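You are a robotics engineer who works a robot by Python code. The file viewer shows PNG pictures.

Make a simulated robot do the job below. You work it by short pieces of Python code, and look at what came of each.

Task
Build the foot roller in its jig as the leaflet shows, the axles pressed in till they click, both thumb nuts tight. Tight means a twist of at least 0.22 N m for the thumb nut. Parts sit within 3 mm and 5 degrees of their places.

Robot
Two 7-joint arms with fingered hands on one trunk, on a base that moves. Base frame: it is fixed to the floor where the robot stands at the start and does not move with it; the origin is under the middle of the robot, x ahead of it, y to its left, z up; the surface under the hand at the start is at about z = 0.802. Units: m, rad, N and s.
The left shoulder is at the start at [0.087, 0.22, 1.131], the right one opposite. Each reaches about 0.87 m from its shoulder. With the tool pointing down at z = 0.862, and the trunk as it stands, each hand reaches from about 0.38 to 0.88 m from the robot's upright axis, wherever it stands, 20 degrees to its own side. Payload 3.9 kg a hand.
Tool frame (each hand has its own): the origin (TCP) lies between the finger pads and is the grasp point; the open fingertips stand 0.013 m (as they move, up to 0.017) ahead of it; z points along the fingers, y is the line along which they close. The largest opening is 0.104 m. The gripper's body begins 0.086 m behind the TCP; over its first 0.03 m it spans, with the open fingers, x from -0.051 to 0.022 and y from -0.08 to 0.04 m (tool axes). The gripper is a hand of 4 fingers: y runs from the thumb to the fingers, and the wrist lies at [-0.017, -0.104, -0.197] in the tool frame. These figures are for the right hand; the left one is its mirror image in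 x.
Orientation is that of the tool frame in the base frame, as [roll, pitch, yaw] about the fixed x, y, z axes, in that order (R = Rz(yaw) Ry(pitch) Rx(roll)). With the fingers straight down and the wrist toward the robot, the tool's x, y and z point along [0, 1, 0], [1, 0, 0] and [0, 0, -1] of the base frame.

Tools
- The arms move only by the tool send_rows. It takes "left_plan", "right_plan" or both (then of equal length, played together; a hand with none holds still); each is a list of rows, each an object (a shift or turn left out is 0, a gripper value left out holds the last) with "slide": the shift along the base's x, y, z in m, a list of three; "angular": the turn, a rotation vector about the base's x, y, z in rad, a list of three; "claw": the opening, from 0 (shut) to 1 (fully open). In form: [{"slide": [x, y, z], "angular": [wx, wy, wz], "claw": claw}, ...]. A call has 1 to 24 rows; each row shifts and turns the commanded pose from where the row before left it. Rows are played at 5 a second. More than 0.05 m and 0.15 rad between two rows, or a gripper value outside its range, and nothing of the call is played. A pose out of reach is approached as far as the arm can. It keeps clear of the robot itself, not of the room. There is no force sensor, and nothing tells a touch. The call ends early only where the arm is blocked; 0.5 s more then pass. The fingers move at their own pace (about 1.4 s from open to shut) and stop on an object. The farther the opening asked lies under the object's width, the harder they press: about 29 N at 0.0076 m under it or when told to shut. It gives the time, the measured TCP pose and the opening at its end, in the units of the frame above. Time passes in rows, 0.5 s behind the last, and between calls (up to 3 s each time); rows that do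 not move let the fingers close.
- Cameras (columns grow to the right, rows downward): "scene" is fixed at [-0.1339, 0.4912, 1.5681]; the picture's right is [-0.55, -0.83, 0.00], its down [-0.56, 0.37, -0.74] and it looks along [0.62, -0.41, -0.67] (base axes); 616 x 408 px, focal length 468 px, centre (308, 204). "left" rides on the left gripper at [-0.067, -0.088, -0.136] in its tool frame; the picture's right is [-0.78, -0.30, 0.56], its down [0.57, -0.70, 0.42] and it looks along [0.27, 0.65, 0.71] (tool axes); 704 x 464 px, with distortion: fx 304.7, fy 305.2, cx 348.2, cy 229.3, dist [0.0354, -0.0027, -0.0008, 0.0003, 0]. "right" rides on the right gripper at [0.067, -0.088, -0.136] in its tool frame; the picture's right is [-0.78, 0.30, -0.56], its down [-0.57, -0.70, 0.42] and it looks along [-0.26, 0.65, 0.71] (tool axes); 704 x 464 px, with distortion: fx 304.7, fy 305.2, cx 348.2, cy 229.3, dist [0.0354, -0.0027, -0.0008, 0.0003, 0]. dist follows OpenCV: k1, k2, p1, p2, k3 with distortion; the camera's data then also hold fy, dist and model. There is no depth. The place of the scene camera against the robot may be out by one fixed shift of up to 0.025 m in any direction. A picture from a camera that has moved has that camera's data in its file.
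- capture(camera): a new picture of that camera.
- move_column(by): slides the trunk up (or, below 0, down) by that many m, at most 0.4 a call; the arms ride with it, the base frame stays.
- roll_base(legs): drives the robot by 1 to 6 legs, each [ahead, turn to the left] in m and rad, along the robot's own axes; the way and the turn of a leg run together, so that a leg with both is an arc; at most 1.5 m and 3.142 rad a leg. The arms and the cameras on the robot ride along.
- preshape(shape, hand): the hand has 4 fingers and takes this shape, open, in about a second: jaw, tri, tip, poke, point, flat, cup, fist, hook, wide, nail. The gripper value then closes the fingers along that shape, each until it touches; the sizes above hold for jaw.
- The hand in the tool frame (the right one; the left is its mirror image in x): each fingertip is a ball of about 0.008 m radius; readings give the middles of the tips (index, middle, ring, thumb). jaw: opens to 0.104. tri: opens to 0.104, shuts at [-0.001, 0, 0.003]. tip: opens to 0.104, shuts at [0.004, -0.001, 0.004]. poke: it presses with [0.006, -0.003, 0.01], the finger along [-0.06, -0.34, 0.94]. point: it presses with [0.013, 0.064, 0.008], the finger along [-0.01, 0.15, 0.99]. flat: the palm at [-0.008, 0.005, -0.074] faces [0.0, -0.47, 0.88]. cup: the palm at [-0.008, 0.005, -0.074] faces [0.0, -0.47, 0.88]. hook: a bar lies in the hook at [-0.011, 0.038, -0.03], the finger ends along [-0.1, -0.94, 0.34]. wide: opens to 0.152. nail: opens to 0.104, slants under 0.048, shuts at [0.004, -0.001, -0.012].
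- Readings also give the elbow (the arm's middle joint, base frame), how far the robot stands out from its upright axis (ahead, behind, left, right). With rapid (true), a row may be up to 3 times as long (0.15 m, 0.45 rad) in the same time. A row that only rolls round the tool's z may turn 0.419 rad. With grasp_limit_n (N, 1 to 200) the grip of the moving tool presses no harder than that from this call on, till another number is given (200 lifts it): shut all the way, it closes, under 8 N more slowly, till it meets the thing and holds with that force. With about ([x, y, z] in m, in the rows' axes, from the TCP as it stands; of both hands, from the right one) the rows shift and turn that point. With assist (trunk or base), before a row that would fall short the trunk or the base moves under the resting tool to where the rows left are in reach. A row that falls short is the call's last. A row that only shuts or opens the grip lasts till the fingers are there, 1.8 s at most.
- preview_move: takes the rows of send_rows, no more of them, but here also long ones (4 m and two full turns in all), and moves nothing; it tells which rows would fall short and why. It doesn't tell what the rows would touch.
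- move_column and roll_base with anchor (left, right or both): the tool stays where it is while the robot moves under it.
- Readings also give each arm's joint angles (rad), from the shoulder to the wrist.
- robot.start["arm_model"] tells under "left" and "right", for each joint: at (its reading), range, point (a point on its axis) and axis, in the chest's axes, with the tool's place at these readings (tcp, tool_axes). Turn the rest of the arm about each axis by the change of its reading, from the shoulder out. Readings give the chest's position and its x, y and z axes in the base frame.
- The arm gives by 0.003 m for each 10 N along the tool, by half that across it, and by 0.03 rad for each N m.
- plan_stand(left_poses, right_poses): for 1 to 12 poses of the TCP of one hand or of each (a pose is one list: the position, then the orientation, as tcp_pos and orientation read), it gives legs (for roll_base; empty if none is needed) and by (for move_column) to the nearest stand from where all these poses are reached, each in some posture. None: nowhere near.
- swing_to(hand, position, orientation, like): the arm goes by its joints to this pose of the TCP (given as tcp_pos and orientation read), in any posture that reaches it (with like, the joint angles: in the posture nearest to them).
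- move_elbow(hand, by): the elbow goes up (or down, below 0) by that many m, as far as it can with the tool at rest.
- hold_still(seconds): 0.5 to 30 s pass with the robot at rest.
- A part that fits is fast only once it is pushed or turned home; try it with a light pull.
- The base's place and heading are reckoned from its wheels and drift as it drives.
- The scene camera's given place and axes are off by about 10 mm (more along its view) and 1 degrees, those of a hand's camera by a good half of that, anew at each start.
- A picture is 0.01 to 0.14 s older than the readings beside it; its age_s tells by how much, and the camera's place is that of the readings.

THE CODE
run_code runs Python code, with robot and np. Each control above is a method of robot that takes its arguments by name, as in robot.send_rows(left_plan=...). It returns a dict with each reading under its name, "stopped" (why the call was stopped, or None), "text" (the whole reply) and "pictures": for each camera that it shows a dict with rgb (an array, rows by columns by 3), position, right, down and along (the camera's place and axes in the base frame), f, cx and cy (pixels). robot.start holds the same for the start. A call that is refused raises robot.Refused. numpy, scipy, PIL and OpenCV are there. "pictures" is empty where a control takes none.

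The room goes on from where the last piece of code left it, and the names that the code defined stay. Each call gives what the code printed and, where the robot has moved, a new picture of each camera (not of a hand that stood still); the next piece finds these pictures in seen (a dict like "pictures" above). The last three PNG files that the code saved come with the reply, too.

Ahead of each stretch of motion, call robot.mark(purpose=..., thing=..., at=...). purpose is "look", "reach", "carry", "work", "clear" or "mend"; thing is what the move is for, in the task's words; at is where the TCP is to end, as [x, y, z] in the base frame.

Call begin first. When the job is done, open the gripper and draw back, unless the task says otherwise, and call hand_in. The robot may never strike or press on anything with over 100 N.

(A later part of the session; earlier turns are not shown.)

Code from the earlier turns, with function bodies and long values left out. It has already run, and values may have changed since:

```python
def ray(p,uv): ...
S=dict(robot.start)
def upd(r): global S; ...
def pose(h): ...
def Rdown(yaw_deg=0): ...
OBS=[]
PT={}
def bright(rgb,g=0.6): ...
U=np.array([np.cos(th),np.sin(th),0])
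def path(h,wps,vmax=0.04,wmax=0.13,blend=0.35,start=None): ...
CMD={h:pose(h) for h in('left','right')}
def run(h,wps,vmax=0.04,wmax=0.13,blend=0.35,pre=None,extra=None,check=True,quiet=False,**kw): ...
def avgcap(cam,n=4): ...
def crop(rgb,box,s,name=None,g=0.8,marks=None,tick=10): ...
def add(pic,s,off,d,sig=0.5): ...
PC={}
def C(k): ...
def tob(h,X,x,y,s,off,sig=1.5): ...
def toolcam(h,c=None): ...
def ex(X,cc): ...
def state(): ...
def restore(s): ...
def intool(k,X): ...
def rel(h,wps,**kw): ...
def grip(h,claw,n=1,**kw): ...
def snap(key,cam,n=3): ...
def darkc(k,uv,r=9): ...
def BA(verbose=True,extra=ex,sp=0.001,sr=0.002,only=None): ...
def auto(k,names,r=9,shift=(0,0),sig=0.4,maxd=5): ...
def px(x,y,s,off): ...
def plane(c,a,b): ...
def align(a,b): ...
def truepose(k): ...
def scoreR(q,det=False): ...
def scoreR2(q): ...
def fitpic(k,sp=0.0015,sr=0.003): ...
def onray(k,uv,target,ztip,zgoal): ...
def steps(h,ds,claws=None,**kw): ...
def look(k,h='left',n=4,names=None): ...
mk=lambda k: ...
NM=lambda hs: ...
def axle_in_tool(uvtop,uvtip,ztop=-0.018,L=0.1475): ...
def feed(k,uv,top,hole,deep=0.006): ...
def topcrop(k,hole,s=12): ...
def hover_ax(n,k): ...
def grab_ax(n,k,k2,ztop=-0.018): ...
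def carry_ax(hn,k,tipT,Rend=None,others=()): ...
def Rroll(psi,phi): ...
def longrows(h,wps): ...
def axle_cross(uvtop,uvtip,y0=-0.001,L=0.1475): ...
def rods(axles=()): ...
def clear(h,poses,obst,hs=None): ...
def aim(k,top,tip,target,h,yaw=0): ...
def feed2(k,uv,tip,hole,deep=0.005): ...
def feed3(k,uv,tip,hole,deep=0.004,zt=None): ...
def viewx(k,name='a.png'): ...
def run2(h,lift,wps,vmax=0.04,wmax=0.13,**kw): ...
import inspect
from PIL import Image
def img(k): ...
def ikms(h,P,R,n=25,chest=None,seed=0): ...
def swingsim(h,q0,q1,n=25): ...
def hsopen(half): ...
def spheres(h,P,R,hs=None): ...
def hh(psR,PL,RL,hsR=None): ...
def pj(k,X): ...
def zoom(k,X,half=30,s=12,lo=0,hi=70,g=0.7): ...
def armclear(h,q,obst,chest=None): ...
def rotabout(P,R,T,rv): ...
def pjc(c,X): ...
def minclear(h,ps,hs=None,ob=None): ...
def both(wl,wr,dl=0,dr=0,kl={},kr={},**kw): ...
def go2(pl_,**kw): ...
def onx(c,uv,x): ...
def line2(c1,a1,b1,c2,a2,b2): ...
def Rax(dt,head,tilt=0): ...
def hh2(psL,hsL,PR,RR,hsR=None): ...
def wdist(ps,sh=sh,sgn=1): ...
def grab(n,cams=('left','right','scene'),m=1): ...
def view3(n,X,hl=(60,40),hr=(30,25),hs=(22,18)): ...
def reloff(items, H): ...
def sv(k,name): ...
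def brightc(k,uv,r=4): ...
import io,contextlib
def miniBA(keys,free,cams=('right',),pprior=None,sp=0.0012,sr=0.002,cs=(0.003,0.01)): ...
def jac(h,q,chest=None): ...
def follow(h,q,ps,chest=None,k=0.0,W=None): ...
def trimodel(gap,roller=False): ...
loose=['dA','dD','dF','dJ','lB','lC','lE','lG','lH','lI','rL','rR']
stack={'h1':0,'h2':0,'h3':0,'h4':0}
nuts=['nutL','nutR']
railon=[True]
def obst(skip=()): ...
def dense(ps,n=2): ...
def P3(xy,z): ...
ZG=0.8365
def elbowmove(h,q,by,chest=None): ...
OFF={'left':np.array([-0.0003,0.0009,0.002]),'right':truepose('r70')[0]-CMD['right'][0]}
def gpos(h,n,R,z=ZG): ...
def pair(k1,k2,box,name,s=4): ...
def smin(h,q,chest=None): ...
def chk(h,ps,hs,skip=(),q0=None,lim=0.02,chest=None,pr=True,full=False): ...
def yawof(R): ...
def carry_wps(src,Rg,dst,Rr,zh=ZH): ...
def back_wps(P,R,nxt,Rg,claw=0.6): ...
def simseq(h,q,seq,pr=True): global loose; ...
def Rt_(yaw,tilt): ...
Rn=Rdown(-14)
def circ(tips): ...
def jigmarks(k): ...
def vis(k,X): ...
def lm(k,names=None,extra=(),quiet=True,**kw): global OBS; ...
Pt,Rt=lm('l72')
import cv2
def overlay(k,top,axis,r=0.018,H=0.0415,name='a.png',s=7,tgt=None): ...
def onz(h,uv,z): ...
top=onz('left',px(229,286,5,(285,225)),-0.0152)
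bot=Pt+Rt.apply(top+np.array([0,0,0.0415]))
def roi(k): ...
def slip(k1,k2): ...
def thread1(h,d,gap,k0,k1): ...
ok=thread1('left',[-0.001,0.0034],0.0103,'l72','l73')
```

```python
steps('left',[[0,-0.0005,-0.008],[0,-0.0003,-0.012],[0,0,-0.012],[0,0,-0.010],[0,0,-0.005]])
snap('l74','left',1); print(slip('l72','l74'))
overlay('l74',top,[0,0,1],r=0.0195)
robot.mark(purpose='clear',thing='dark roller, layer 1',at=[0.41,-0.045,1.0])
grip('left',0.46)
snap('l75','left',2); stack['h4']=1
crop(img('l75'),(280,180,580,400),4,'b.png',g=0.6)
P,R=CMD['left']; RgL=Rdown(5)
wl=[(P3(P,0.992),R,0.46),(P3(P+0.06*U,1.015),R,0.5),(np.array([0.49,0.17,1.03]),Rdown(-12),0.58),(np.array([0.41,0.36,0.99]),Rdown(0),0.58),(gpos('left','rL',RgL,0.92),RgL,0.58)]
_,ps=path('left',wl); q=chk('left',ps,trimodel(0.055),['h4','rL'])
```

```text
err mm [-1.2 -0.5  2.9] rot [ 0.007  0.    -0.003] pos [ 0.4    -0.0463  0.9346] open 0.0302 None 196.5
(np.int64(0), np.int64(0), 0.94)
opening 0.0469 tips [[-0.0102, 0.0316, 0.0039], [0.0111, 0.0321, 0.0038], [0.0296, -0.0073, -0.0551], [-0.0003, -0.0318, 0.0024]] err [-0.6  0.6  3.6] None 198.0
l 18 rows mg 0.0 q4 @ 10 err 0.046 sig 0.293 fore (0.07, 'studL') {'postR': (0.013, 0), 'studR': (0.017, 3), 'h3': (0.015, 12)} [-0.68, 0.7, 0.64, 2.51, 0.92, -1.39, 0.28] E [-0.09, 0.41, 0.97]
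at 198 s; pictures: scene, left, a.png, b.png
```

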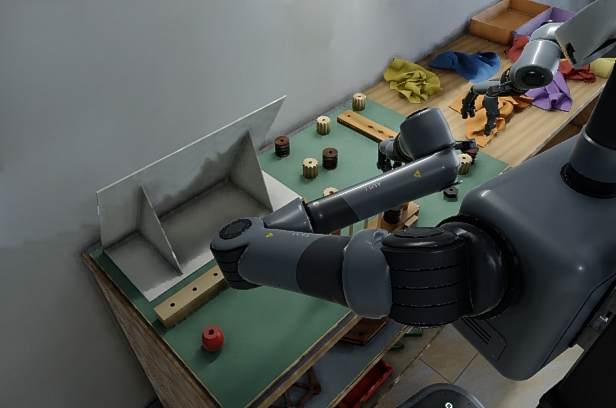

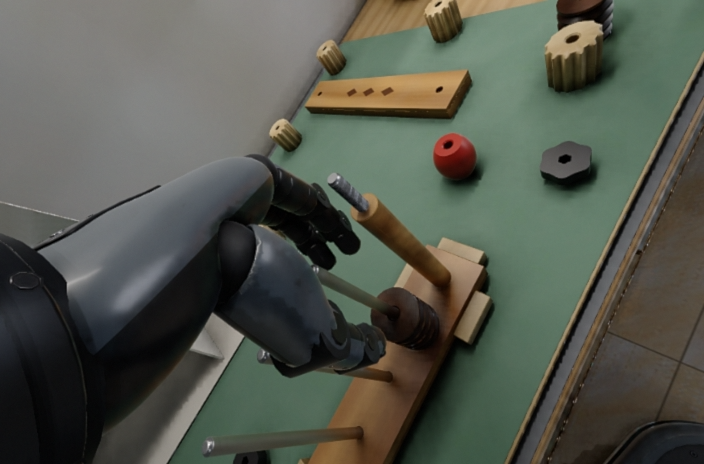

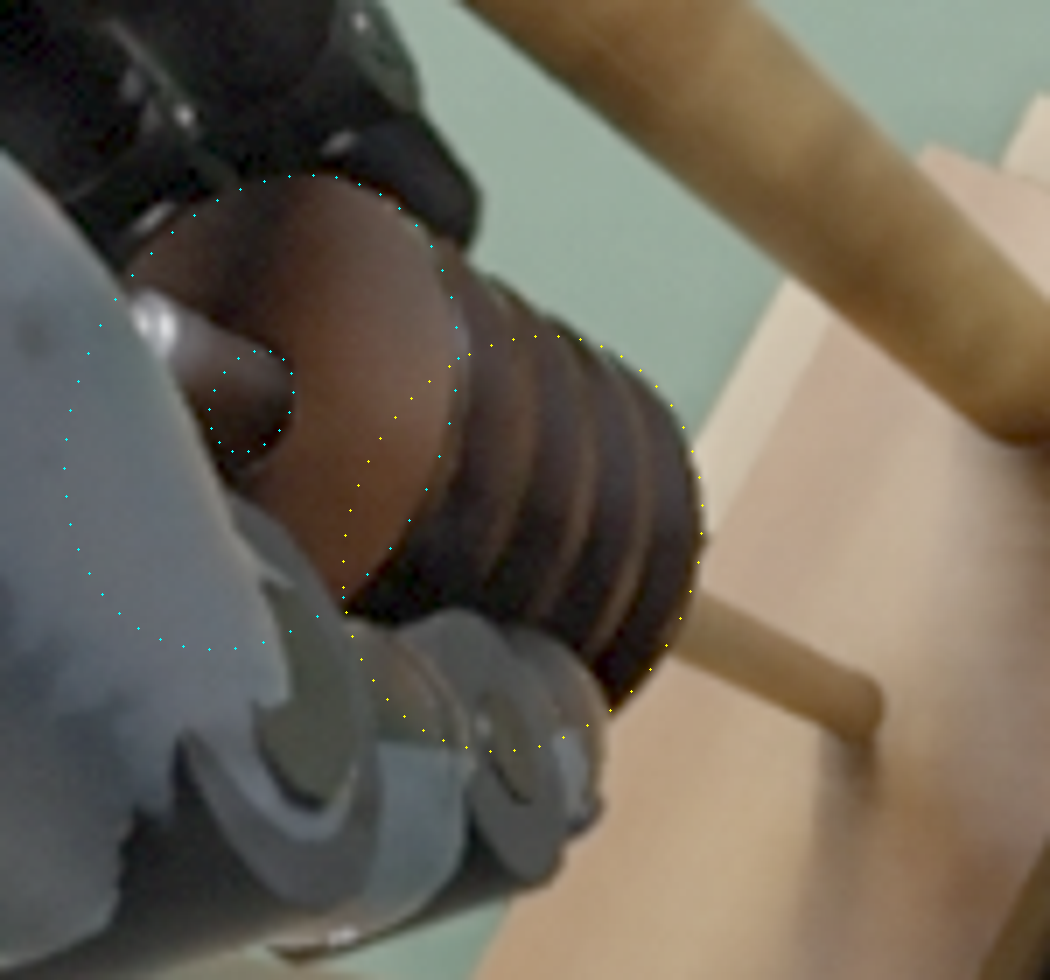

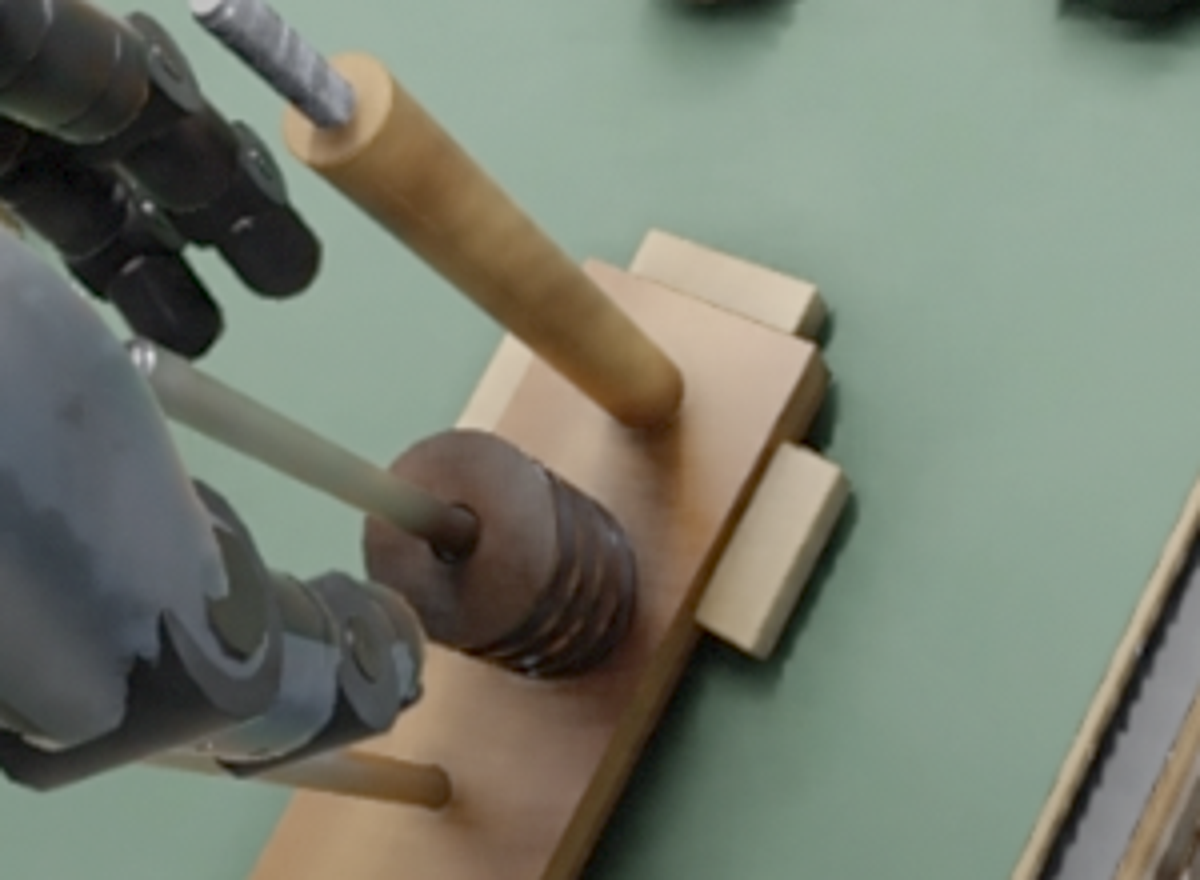

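```python
snap('r75','right',3); Pt,Rt=lm('r75',open=True); OFF['right']=Pt-CMD['right'][0]
RgL=Rdown(-45)
wl=[(P3(P,0.992),R,0.46),(P3(P+0.06*U,1.012),R,0.5),(np.array([0.505,0.17,1.02]),Rdown(-28),0.58),(np.array([0.46,0.36,0.98]),Rdown(-40),0.58),(gpos('left','rL',RgL,0.91),RgL,0.58)]
_,ps=path('left',wl); q=chk('left',ps,trimodel(0.055),['h4','rL'])
RgR=Rn
plan=both(wl,[(gpos('right','dJ',RgR,0.878),RgR,0.56)],kr={'vmax':0.012})
```

```text
['dJ', 'lG', 'lH', 'lI', 'rR', 'railN', 'railF', 'dia1', 'dia2', 'dia3'] fit r75 [ 1.  -0.6 -0.5 -0.9  2.1 -0.1] res [-0.5 -0.7  0.5 -0.1 -0.3 -0.1  0.   0.1 -0.5  0.1  0.2  0.2  0.3 -0.1  0.2  0.1  0.1 -0.   0.2  0.3]
true-cmd [ 1.8 -0.9  2. ] [-0.0037 -0.002  -0.005 ]
l 19 rows mg 0.06 q4 @ 0 err 0.0 sig 0.31 fore (0.07, 'studL') {'postR': (0.013, 0), 'studR': (0.017, 3), 'h3': (0.015, 12)} [-0.56, 0.85, 0.76, 2.33, 1.6, -1.51, -0.63] E [-0.05, 0.45, 0.98]
PREVIEW ['every row is in reach', 'left fingertips at the last pose, as now bent (base frame): [[0.356, 0.39, 0.906], [0.371, 0.405, 0.906], [0.357, 0.446, 0.966], [0.318, 0.443, 0.907]]', 'right fingertips at the last pose, as now bent (base frame): [[0.508, -0.359, 0.872], [0.503, -0.379, 0.872], [0.454, -0.387, 0.93], [0.429, -0.35, 0.873]]']
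at 198 s; pictures: scene
```

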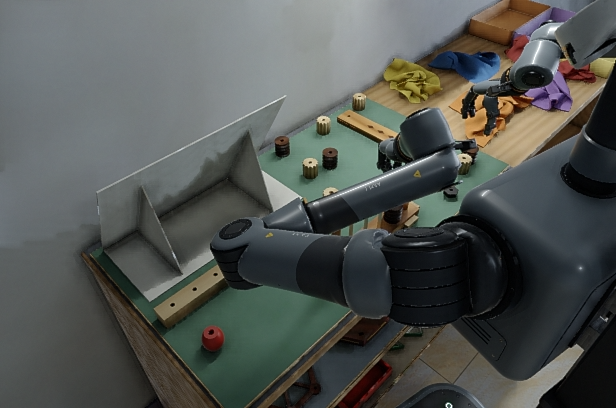

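```python
robot.mark(purpose='reach',thing='dark roller, layer 1',at=[0.470,-0.361,0.8365])
go2(plan)
snap('r76','right',2); Pt,Rt=lm('r76',open=True)
def descend(h,n,R,Pt,z=ZG,claw=0.54):
    tgt=P3(PT[n],z)-R.apply([0.0008 if h=='left' else -0.0008,0.0005,0]); d=tgt-Pt; print('descend',np.round(d*1000,1))
    assert np.linalg.norm(d[:2])<0.006
    f=np.array([0.15,0.25,0.25,0.22,0.13])
    rows=[{'slide':[float(d[0]*a),float(d[1]*a),float(d[2]*b)],'claw':claw} for a,b in zip([0.5,0.5,0,0,0],f)]
    r=robot.send_rows(**{h+'_plan':rows}); upd(r); CMD[h]=(CMD[h][0]+d,CMD[h][1])
    p,Rm=pose(h); print(r['stopped'],'err',np.round((p-CMD[h][0])*1000,1),np.round((Rm*CMD[h][1].inv()).as_rotvec(),3))
    assert r['stopped'] is None
descend('right','dJ',RgR,Pt)
grip('right',0.0,grasp_limit_n=10)
snap('r77','right',3); Pt,Rt=lm('r77',[n for n in loose if n!='dJ']+['railN','dia1','dia2','dia3']); print(circ(np.array(S['right_fingertips'])))
zt=-(0.8535-Pt[2]); cc=circ(np.array(S['right_fingertips']))[0]
overlay('r77',np.array([cc[0],cc[1],zt]),[0,0,1],r=0.0195)
```

```text
stopped None t 202.3
left [0.3402 0.4209 0.9111] err [-0.5  1.1  4.1] [ 0.003 -0.     0.005] 0.0611 [-0.557, 0.841, 0.764, 2.335, 1.602, -1.52, -0.623]
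right [ 0.4685 -0.3584  0.8759] err [ 0.5  0.9 -0.1] [ 0.004 -0.     0.003] 0.057 [1.401, 1.939, -1.707, 2.147, -2.047, 0.731, -2.101]
['lG', 'lI', 'railN', 'dia1', 'dia2', 'dia3'] fit r76 [ 2.   0.1  0.2 -0.2  1.1 -1. ] res [ 0.1  0.   0.  -0.  -0.1 -0.  -0.   0.1  0.1 -0.1 -0.   0. ]
true-cmd [ 2.2 -1.6  2. ] [-0.0012 -0.0016  0.0042]
descend [ -0.3   1.1 -41.5]
None err [1.3 1.2 0.5] [ 0.004 -0.     0.003]
opening 0.0318 tips [[0.009, 0.0221, 0.0038], [-0.0105, 0.0229, 0.0044], [-0.0297, -0.0071, -0.0576], [-0.0003, -0.0265, 0.0027]] err [1.  1.2 0.7] None 205.2
['lI', 'railN', 'dia3'] fit r77 [ 1.7 -0.1  0.3  0.2  1.6 -0.4] res [ 0.  -0.   0.1  0.  -0.1  0. ]
true-cmd [ 2.3 -0.9  1.6] [-0.0007 -0.001   0.0027]
(array([-0.0017, -0.001 ]), np.float64(0.02550005222359457))
at 205 s; pictures: scene, right, left, a.png
```

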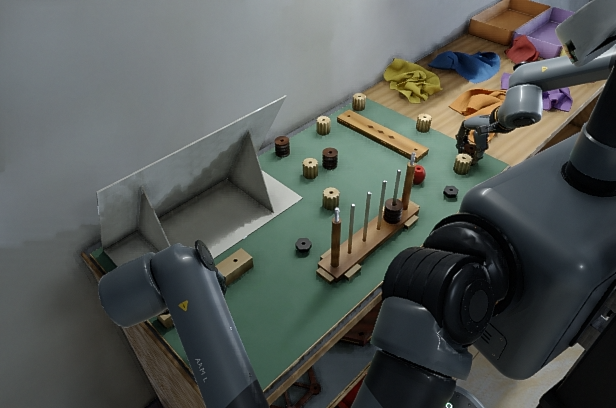

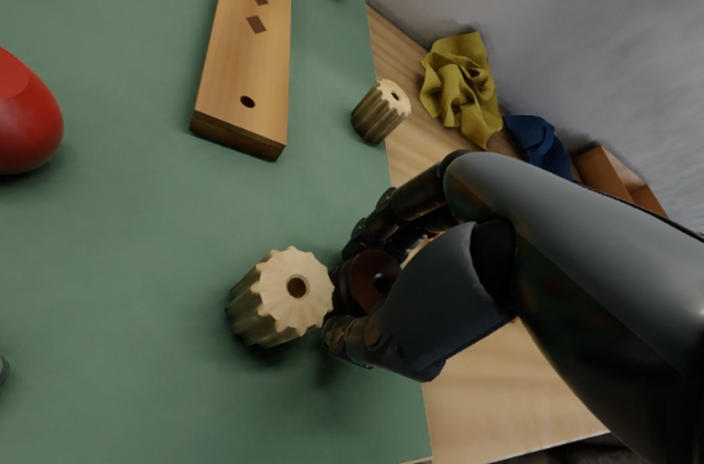

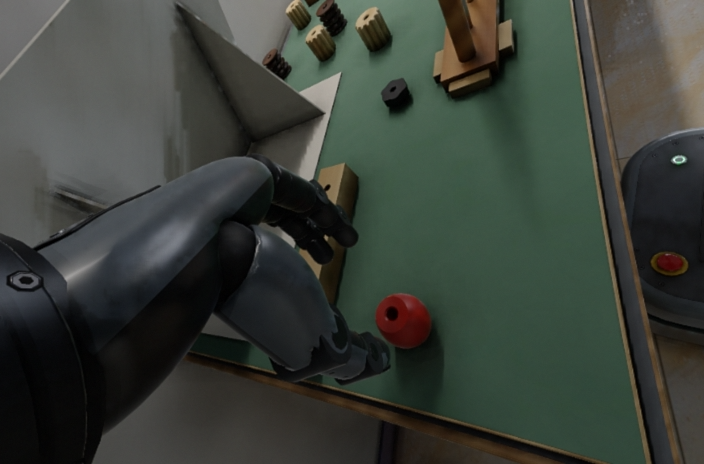

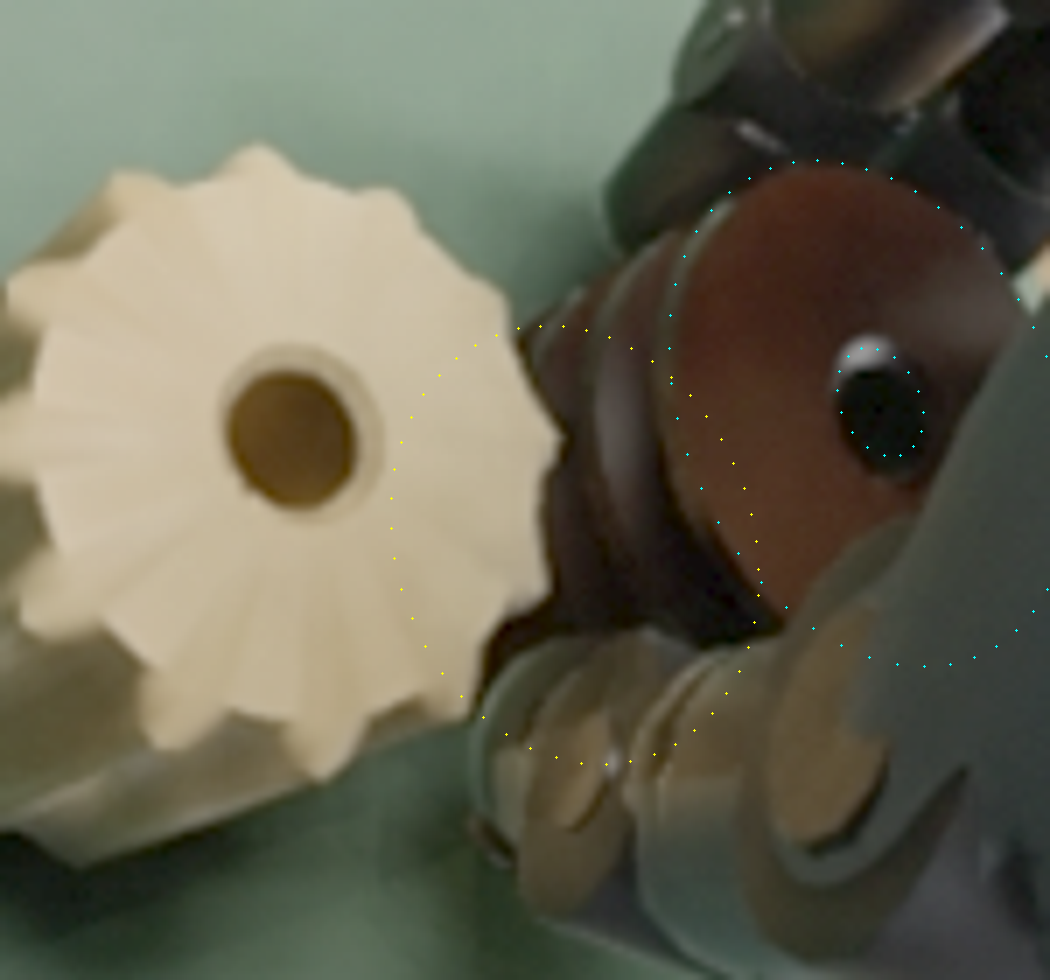

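```python
def carry(h,n,t,Rr,top,key,off,straight=False,vmax=0.04):
    P,R=CMD[h]; dst=PT[t]-Rr.apply([top[0],top[1],0])-off
    zh=0.968+0.011+(top[2]+0.0415)
    w=carry_wps(P,R,dst,Rr,zh-off[2])
    if straight: w=[(P+np.array([0,0,0.05]),R,0)]+w[1:]
    if n in loose: loose.remove(n)
    _,ps=path(h,w,vmax=vmax); o=chk(h,ps,trimodel(0.036,True),[],full=True,lim=0.011)
    assert o[1]>0.03 and o[3]>0.015 and o[4]<0.002
    run(h,w,vmax=vmax)
    grab(key,(h,'scene'),3); k=h[0]+str(key); print(S[h+'_opening'],circ(np.array(S[h+'_fingertips'])))
    Pt,Rt=lm(k)
    return k,Pt,Rt
def report(k,Pt,Rt,top,t,axis=(0,0,1),r=0.0195):
    axis=np.array(axis,float); axis/=np.linalg.norm(axis)
    bot=Pt+Rt.apply(top+0.0415*axis)-(PT['t'+t]-[0,0,0.0008]); print('bottom - axle top',np.round(bot*1000,1),'lean deg',np.round(np.degrees(Rt.apply(-axis)[:2]),1))
    overlay(k,top,axis,r=r,tgt=t)
    h='left' if k[0]=='l' else 'right'
    crop(img(k),(0,0,704,464),2,'b.png',g=0.65,marks=jigmarks(k))
    sk='s'+k[1:]; u,v=np.round(pj(sk,PT['t'+t])[0]).astype(int)
    crop(img(sk),(u-35,v-45,u+35,v+25),13,'c.png',g=0.7,marks=pj(sk,[PT['t'+t],Pt+Rt.apply(top),Pt+Rt.apply(top+0.0415*axis)]))
    return bot
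top=np.array([-0.0015,-0.0012,zt]); print(top)
RrR=Rdown(20)
robot.mark(purpose='carry',thing='dark roller, layer 1',at=[0.373,0.094,0.935])
k,Pt,Rt=carry('right','dJ','h1',RrR,top,78,np.array([0.001,0.001,0.002]),straight=True)
bot=report(k,Pt,Rt,top,'h1')
```

```text
[-0.0015 -0.0012 -0.0174]
r 17 rows mg 0.3 q4 @ 4 err 0.0 sig 0.254 fore (0.142, 'studR') {'table': (-0.002, 26), 'h1': (0.01, 26), 'lG': (0.003, 36)} [1.87, 0.74, -1.36, 2.1, -1.85, 1.33, -1.64] E [0.35, -0.28, 1.28]
17 rows; err mm [0.6 0.9 1. ] rot [ 0.003 -0.006 -0.001]
right [0.3729 0.0959 1.0021] [ 3.135 -0.001  1.919] open 0.0302 q [1.874, 0.74, -1.358, 2.1, -1.859, 1.33, -1.637] elb [0.3495, -0.2832, 1.2775]
t 209.1 stopped None chest [0.0013, -0.0013, 1.1382]
0.0302 (array([-0.0018, -0.0011]), np.float64(0.025070476925492635))
['nutL'] fit r78 [ 0.6 -1.1  0.2  1.5  1.   0.3] res [ 0.  -0.1]
true-cmd [ 2.7 -0.3  3. ] [ 0.0006 -0.0075 -0.0029]
bottom - axle top [ 1.9 -1.2 11.6] lean deg [-0.4 -0. ]
at 209 s; pictures: scene, right, a.png, b.png, c.png
```

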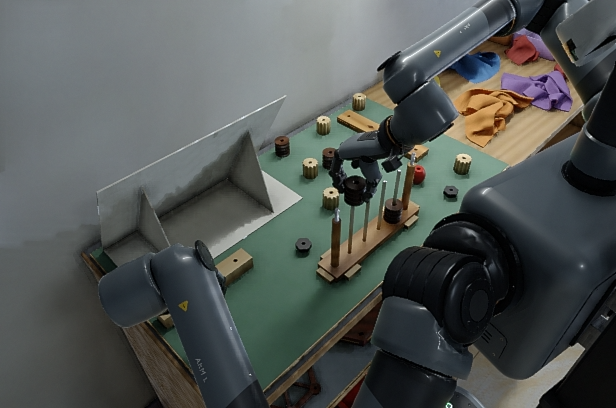

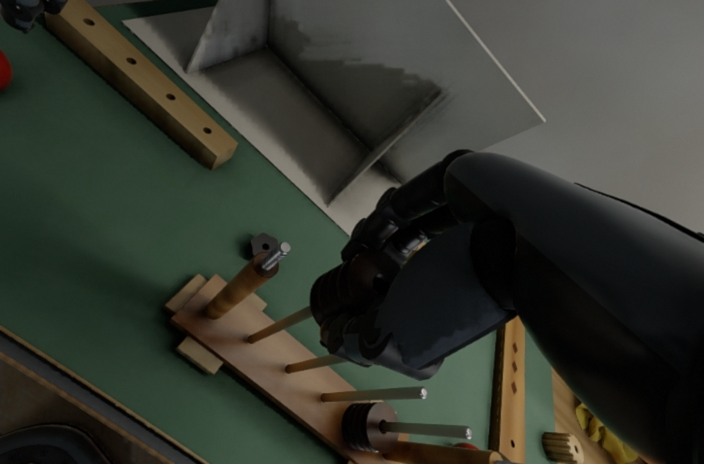

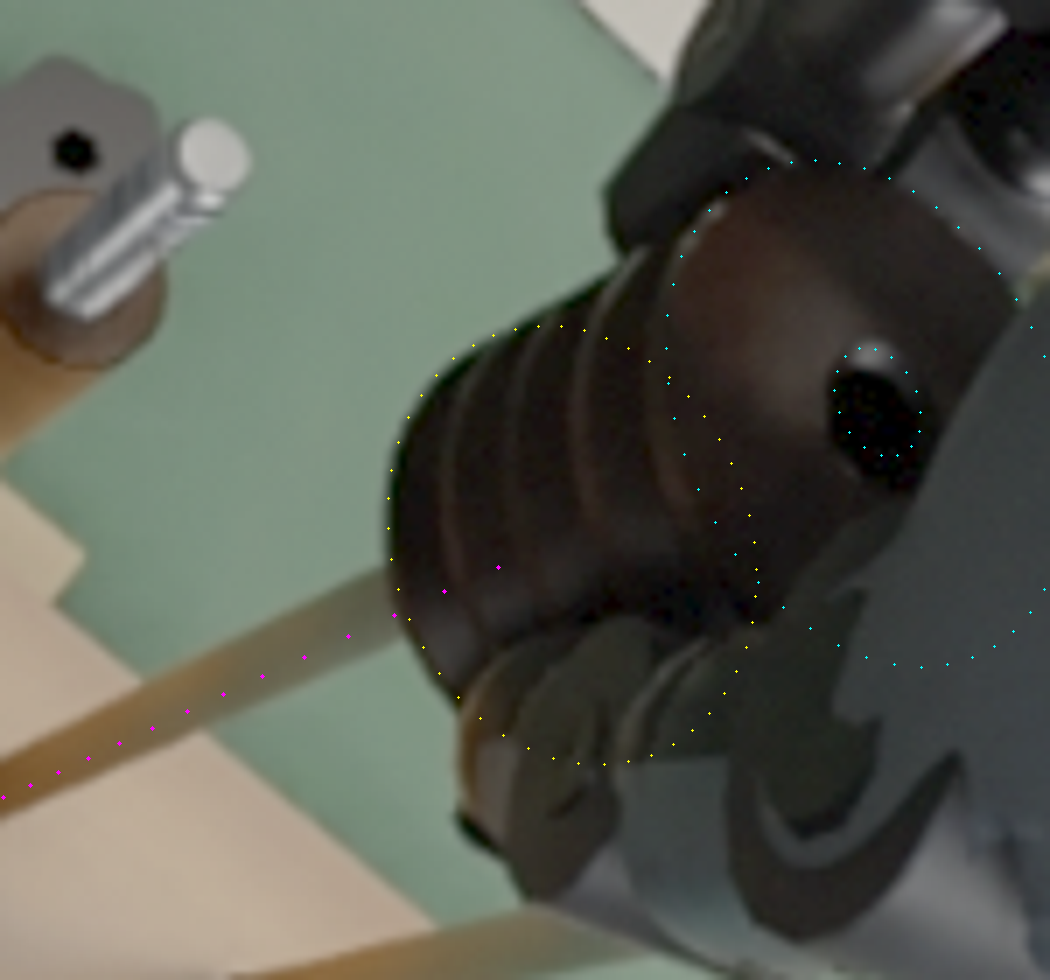

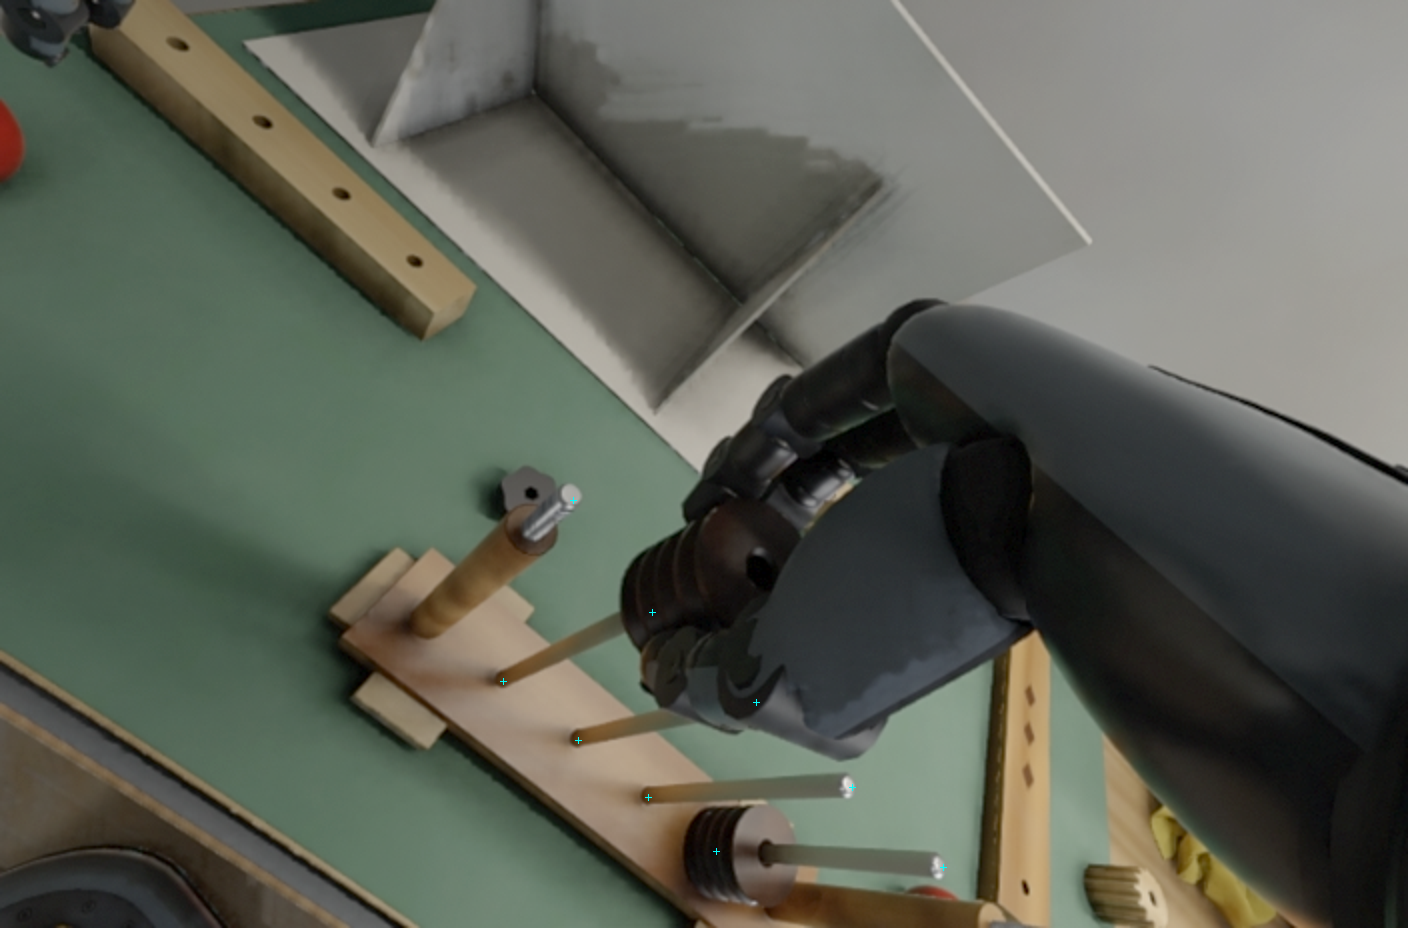

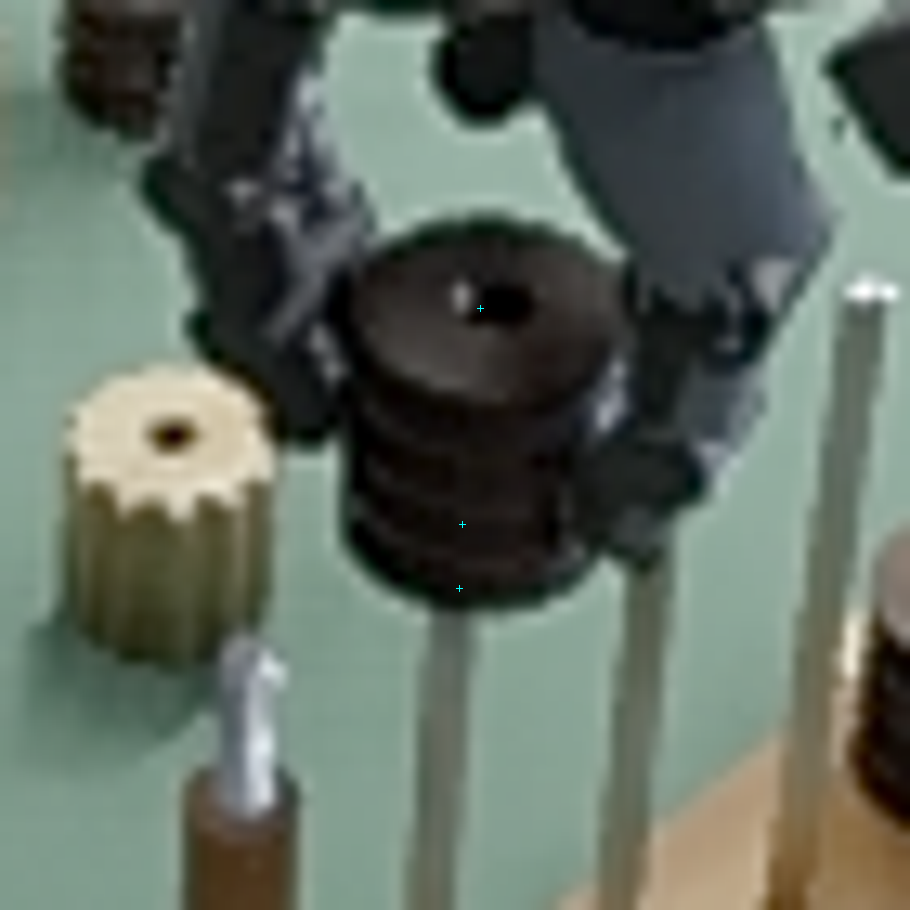

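```python
Pt,Rt=lm('r78',['nutL','ab1','ab2','ab3','ab4','railN','dia1','dia2','dia3'],open=True)
crop(img('r78'),(190,230,490,460),5,'a.png',g=0.6,marks=jigmarks('r78'))
snap('s78','scene',6)
crop(img('s78'),(322,140,432,290),8,'b.png',g=0.7,marks=jigmarks('s78'))
```

```text
['nutL', 'ab1', 'ab2', 'ab3', 'ab4'] fit r78 [ 1.9 -0.2 -1.7  4.3 -1.6 -1.5] res [ 0.2 -0.2 -0.2 -0.3 -0.  -0.1  0.1  0.3  0.1  0.4]
true-cmd [ 1.7 -1.   4.6] [ 0.0021 -0.0071  0.0011]
at 209 s; pictures: a.png, b.png
```

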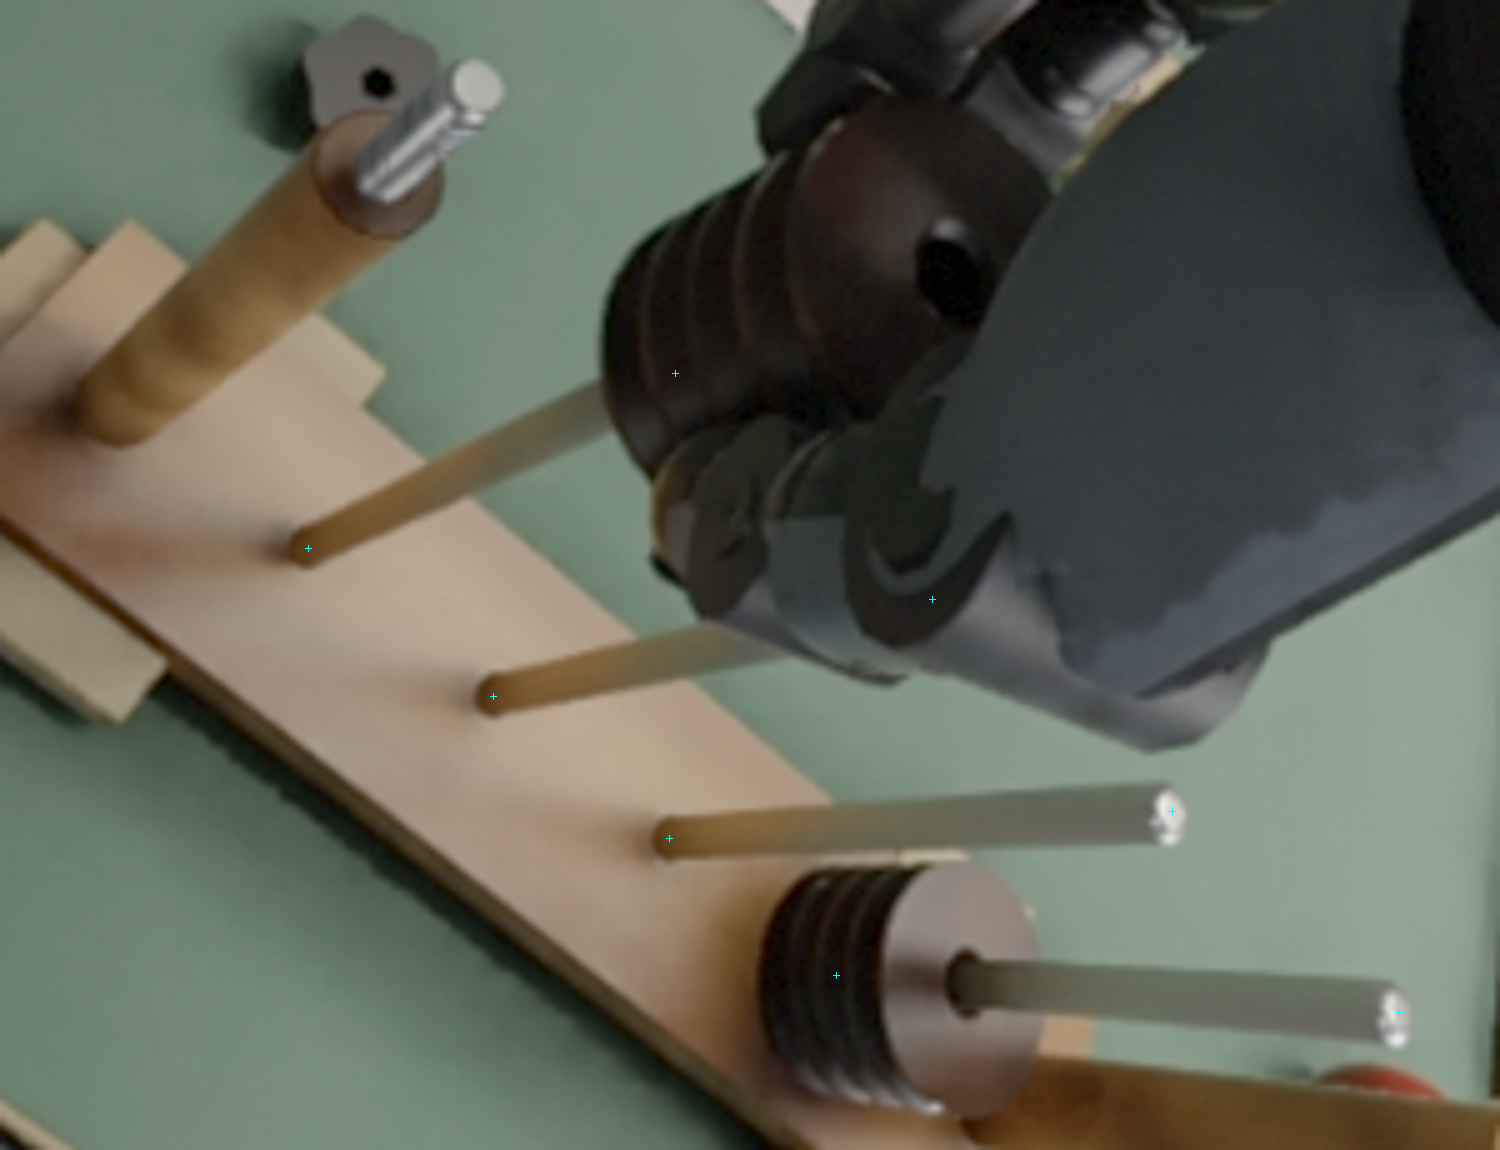

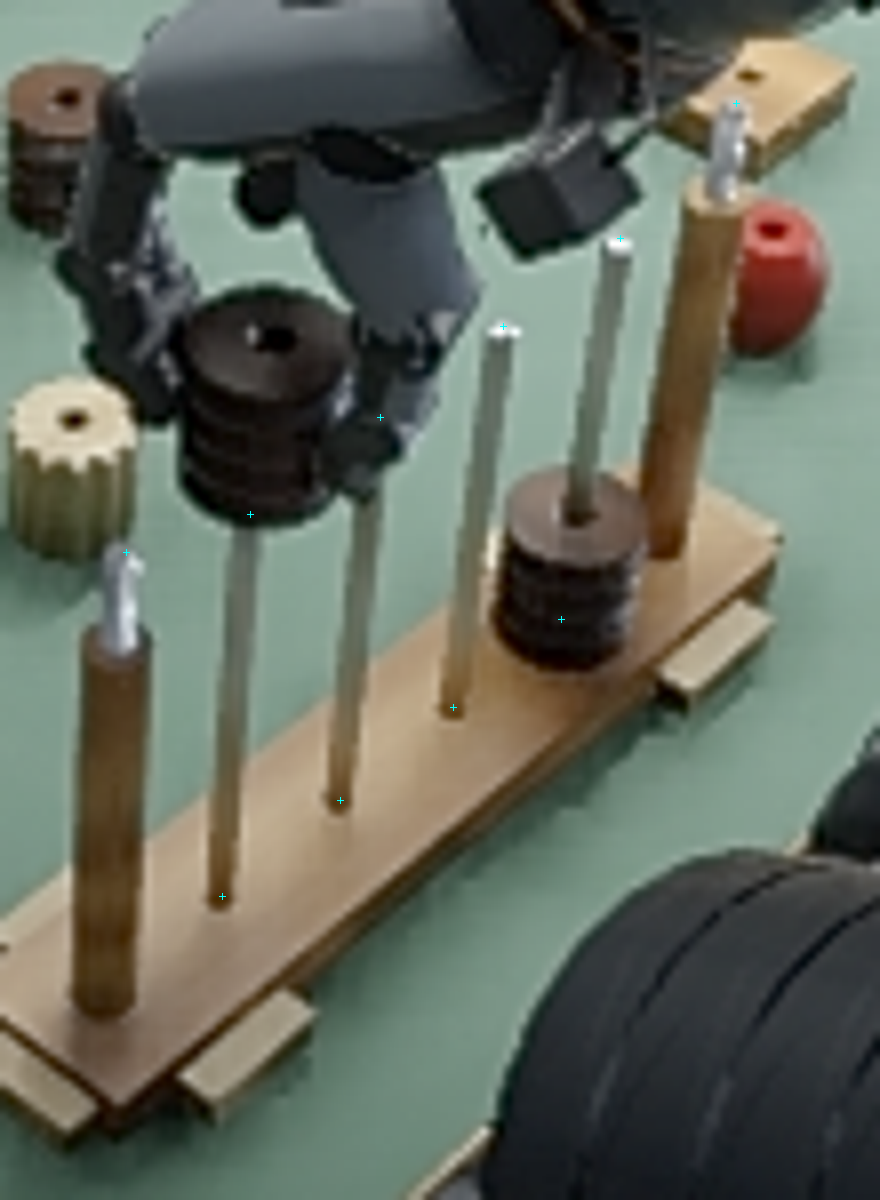

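```python
for n in ('h1','h2','h3','h4'): PT['t'+n]=PT[n]+np.array([0,0,0.1378])
def bottom(Pt,Rt,top,t,axis=(0,0,1)):
    b=Pt+Rt.apply(top+0.0415*np.array(axis))-PT['t'+t]; print('bottom - axle top',np.round(b*1000,1)); return b
def place(h,t,b,Pt,k0,n,zend=0.935,opn=0.46):
    ok=thread1(h,-b[:2],b[2],k0,h[0]+str(n)+'a')
    if not ok: print('NOT THREADED?'); return False
    rest=Pt[2]-b[2]-0.013-zend
    m=max(2,int(np.ceil(rest/0.012))); w=np.ones(m); w[-1]=0.6; w[0]=0.8; w/=w.sum()
    steps(h,[[0,0,-rest*x] for x in w]); snap(h[0]+str(n)+'b',h,1); sp=slip(k0,h[0]+str(n)+'b'); print('slip',sp)
    if abs(sp[0])>3 or abs(sp[1])>3: print('SLIPPED'); return False
    robot.mark(purpose='clear',thing='roller',at=[float(PT[t][0])+0.05,float(PT[t][1])+0.01,1.0])
    grip(h,opn); stack[t]+=1; snap(h[0]+str(n)+'c',h,1); return True
b=bottom(Pt,Rt,top,'h1')
ok=place('right','h1',b,Pt,'r78',79); print(ok)
crop(img('r79c' if ok else 'r79a'),(150,170,470,420),4,'a.png',g=0.6)
```

```text
bottom - axle top [ 0.9 -2.  13.1]
err mm [ 0.8  1.  -0.3] rot [ 0.003 -0.004 -0.001] pos [0.3722 0.098  0.9746] open 0.03 None 210.7
give [ 0.2  0.1 -1.4] slip (np.int64(1), np.int64(0), 0.98)
err mm [-0.1  0.8  1. ] rot [ 0.003 -0.004 -0.001] pos [0.3713 0.0978 0.9314] open 0.0301 None 211.8
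slip (np.int64(0), np.int64(0), 0.97)
opening 0.0474 tips [[0.0099, 0.0319, 0.004], [-0.0115, 0.0318, 0.0038], [-0.0298, -0.007, -0.0552], [0.0, -0.033, 0.0021]] err [-0.5 -0.5  0. ] None 213.2
True
at 213 s; pictures: scene, right, a.png
```

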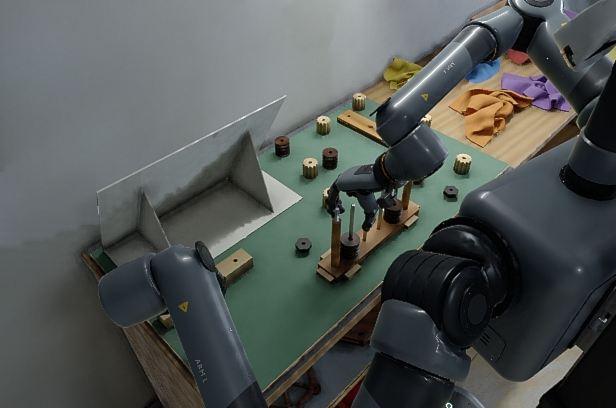

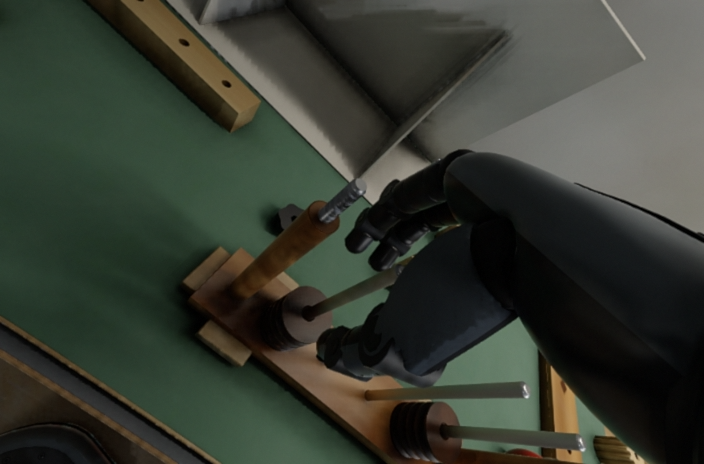

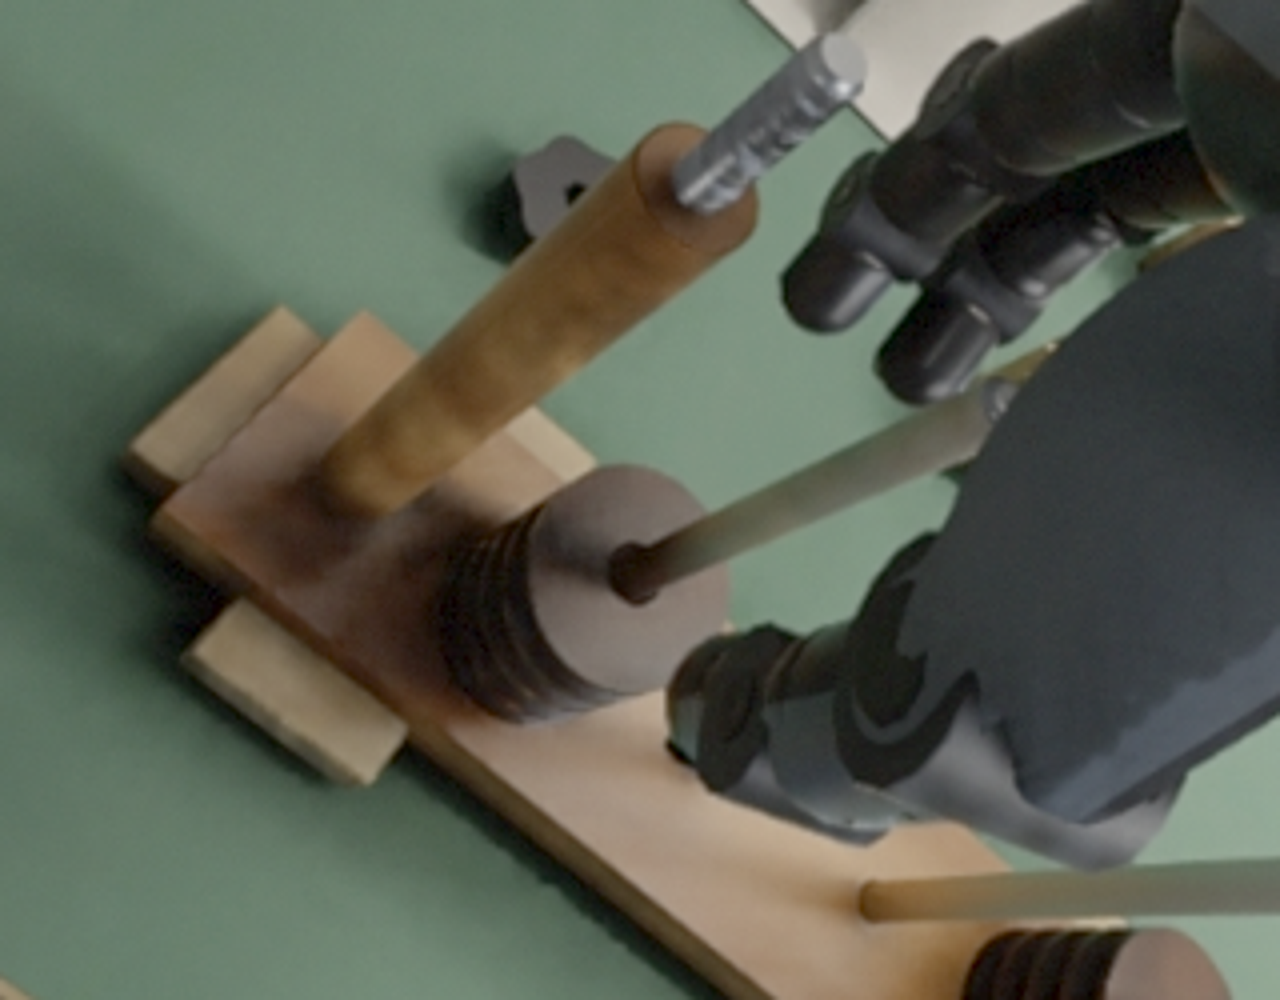

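```python
ALLM=lambda skip=(): [n for n in loose+nuts+['ab1','ab2','ab3','ab4']+(['railN','railF','dia1','dia2','dia3'] if railon[0] else []) if n not in skip]
def lm(k,names=None,extra=(),**kw):
    OBS[:]=[o for o in OBS if o[1]!=k]; PC.pop(k,None)
    names=ALLM() if names is None else names
    h='left' if k[0]=='l' else 'right'; c=C(k); got=[]
    poly=np.array([(0,225),(150,178),(245,145),(290,165),(355,200),(372,255),(360,290),(345,300),(400,345),(400,385),(275,385),(215,325),(115,420),(100,464),(0,464)],np.float32)
    if not kw.get('open'): poly[5:9]=[(375,255),(405,285),(400,320),(400,345)]
    for it in range(2):
        OBS[:]=[o for o in OBS if o[1]!=k]; got=[]
        for n in names:
            if not vis(k,PT[n]): continue
            uv=pj(k,PT[n])[0]; u_=uv[0] if h=='left' else 704-uv[0]
            if cv2.pointPolygonTest(poly,(float(u_),float(uv[1])),False)>=0: continue
            dist=np.linalg.norm(PT[n]-c['position']); rp=0.0045*305/dist
            try: o=darkc(k,uv,int(round(rp*1.3+(4 if it==0 else 2))))
            except Exception: continue
            if np.linalg.norm(o[0]-uv)<(6 if it==0 else 1.5): OBS.append((n,k,o[0],0.45)); got.append(n)
        for n,uv,sg in extra: OBS.append((n,k,np.array(uv,float),sg))
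        buf=io.StringIO()
        if got or extra:
            with contextlib.redirect_stdout(buf): fitpic(k,sp=0.002,sr=0.004)
    Pt,Rt=truepose(k); res=[np.linalg.norm(pj(k,PT[o[0]])[0]-o[2]) for o in OBS if o[1]==k]
    print(k,got,'maxres',np.round(max(res+[0]),2),'true-cmd',np.round((Pt-CMD[h][0])*1000,1),np.round((Rt*CMD[h][1].inv()).as_rotvec(),4))
    return Pt,Rt
def fetch(h,n,Rg,key,frm,off=np.array([0.0015,0,0.002]),w=None):
    P,R=CMD[h]; robot.mark(purpose='reach',thing={'d':'dark','l':'light','r':'red'}[n[0]]+' roller',at=[float(PT[n][0]),float(PT[n][1]),ZG])
    if w is None:
        w=back_wps(P,R,PT[n]-off,Rg,0.58); w[0]=(w[0][0],w[0][1],0.46); w[-1]=(P3(w[-1][0],0.879),Rg,0.58)
    _,ps=path(h,w); o=chk(h,ps,trimodel(0.055),[frm,'st'+frm],full=True,lim=0.011)
    _,p2=path(h,[(P3(w[-1][0],ZG),Rg,0.58)],start=ps[-1]); chk(h,p2,trimodel(0.056),[n],o[0],lim=0.011)
    assert o[1]>0.03 and o[3]>0.015 and o[4]<0.002
    run(h,w)
    k=h[0]+str(key)+'h'; snap(k,h,2); Pt,Rt=lm(k,open=True)
    descend(h,n,Rg,Pt)
    grip(h,0.0,grasp_limit_n=10)
    k=h[0]+str(key)+'g'; snap(k,h,2); Pt,Rt=lm(k,ALLM([n])); cc=circ(np.array(S[h+'_fingertips'])); print('circle',cc)
    assert 0.022<cc[1]<0.030
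    return np.array([cc[0][0],cc[0][1],-(0.8535-Pt[2])])
top=fetch('right','lE',Rdown(14),80,'h1'); print(top)
overlay('r80g',top,[0,0,1],r=0.0195,name='d.png')
```

```text
r 9 rows mg 0.41 q4 @ 0 err 0.0 sig 0.373 fore (0.067, 'h3') {'h2': (0.01, 11)} [1.62, 0.8, -1.56, 1.79, -2.09, 1.05, -1.84] E [0.36, -0.32, 1.2]
r 2 rows mg 0.68 q5 @ 1 err 0.0 sig 0.36 fore (0.027, 'h3') {} [1.56, 0.75, -1.6, 1.76, -2.18, 1.01, -1.79] E [0.36, -0.31, 1.18]
9 rows; err mm [1.7 0.2 0.3] rot [0.    0.003 0.005]
right [0.5278 0.0349 0.8793] [-3.139 -0.001  1.82 ] open 0.0587 q [1.604, 0.796, -1.55, 1.789, -2.086, 1.045, -1.857] elb [0.3566, -0.3208, 1.1912]
t 215.5 stopped None chest [-0.0007, -0.0007, 1.1313]
r80h ['lE', 'dia3'] maxres 0.17 true-cmd [ 4.  -2.2  0. ] [-0.0022  0.0036  0.0046]
descend [ -3.1   2.9 -42.5]
None err [ 1.5  0.7 -0.8] [0.    0.003 0.005]
opening 0.0302 tips [[0.0087, 0.0213, 0.0039], [-0.0109, 0.0217, 0.0042], [-0.0297, -0.0072, -0.0567], [0.0001, -0.0276, 0.0033]] err [ 1.5  0.6 -0.6] None 218.3
r80g ['dA'] maxres 0.06 true-cmd [ 1.5 -0.7  1.5] [-0.0047  0.0019  0.0079]
circle (array([-0.0016, -0.0021]), np.float64(0.025557359073807327))
[-0.0016 -0.0021 -0.0156]
at 218 s; pictures: scene, right, d.png
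```

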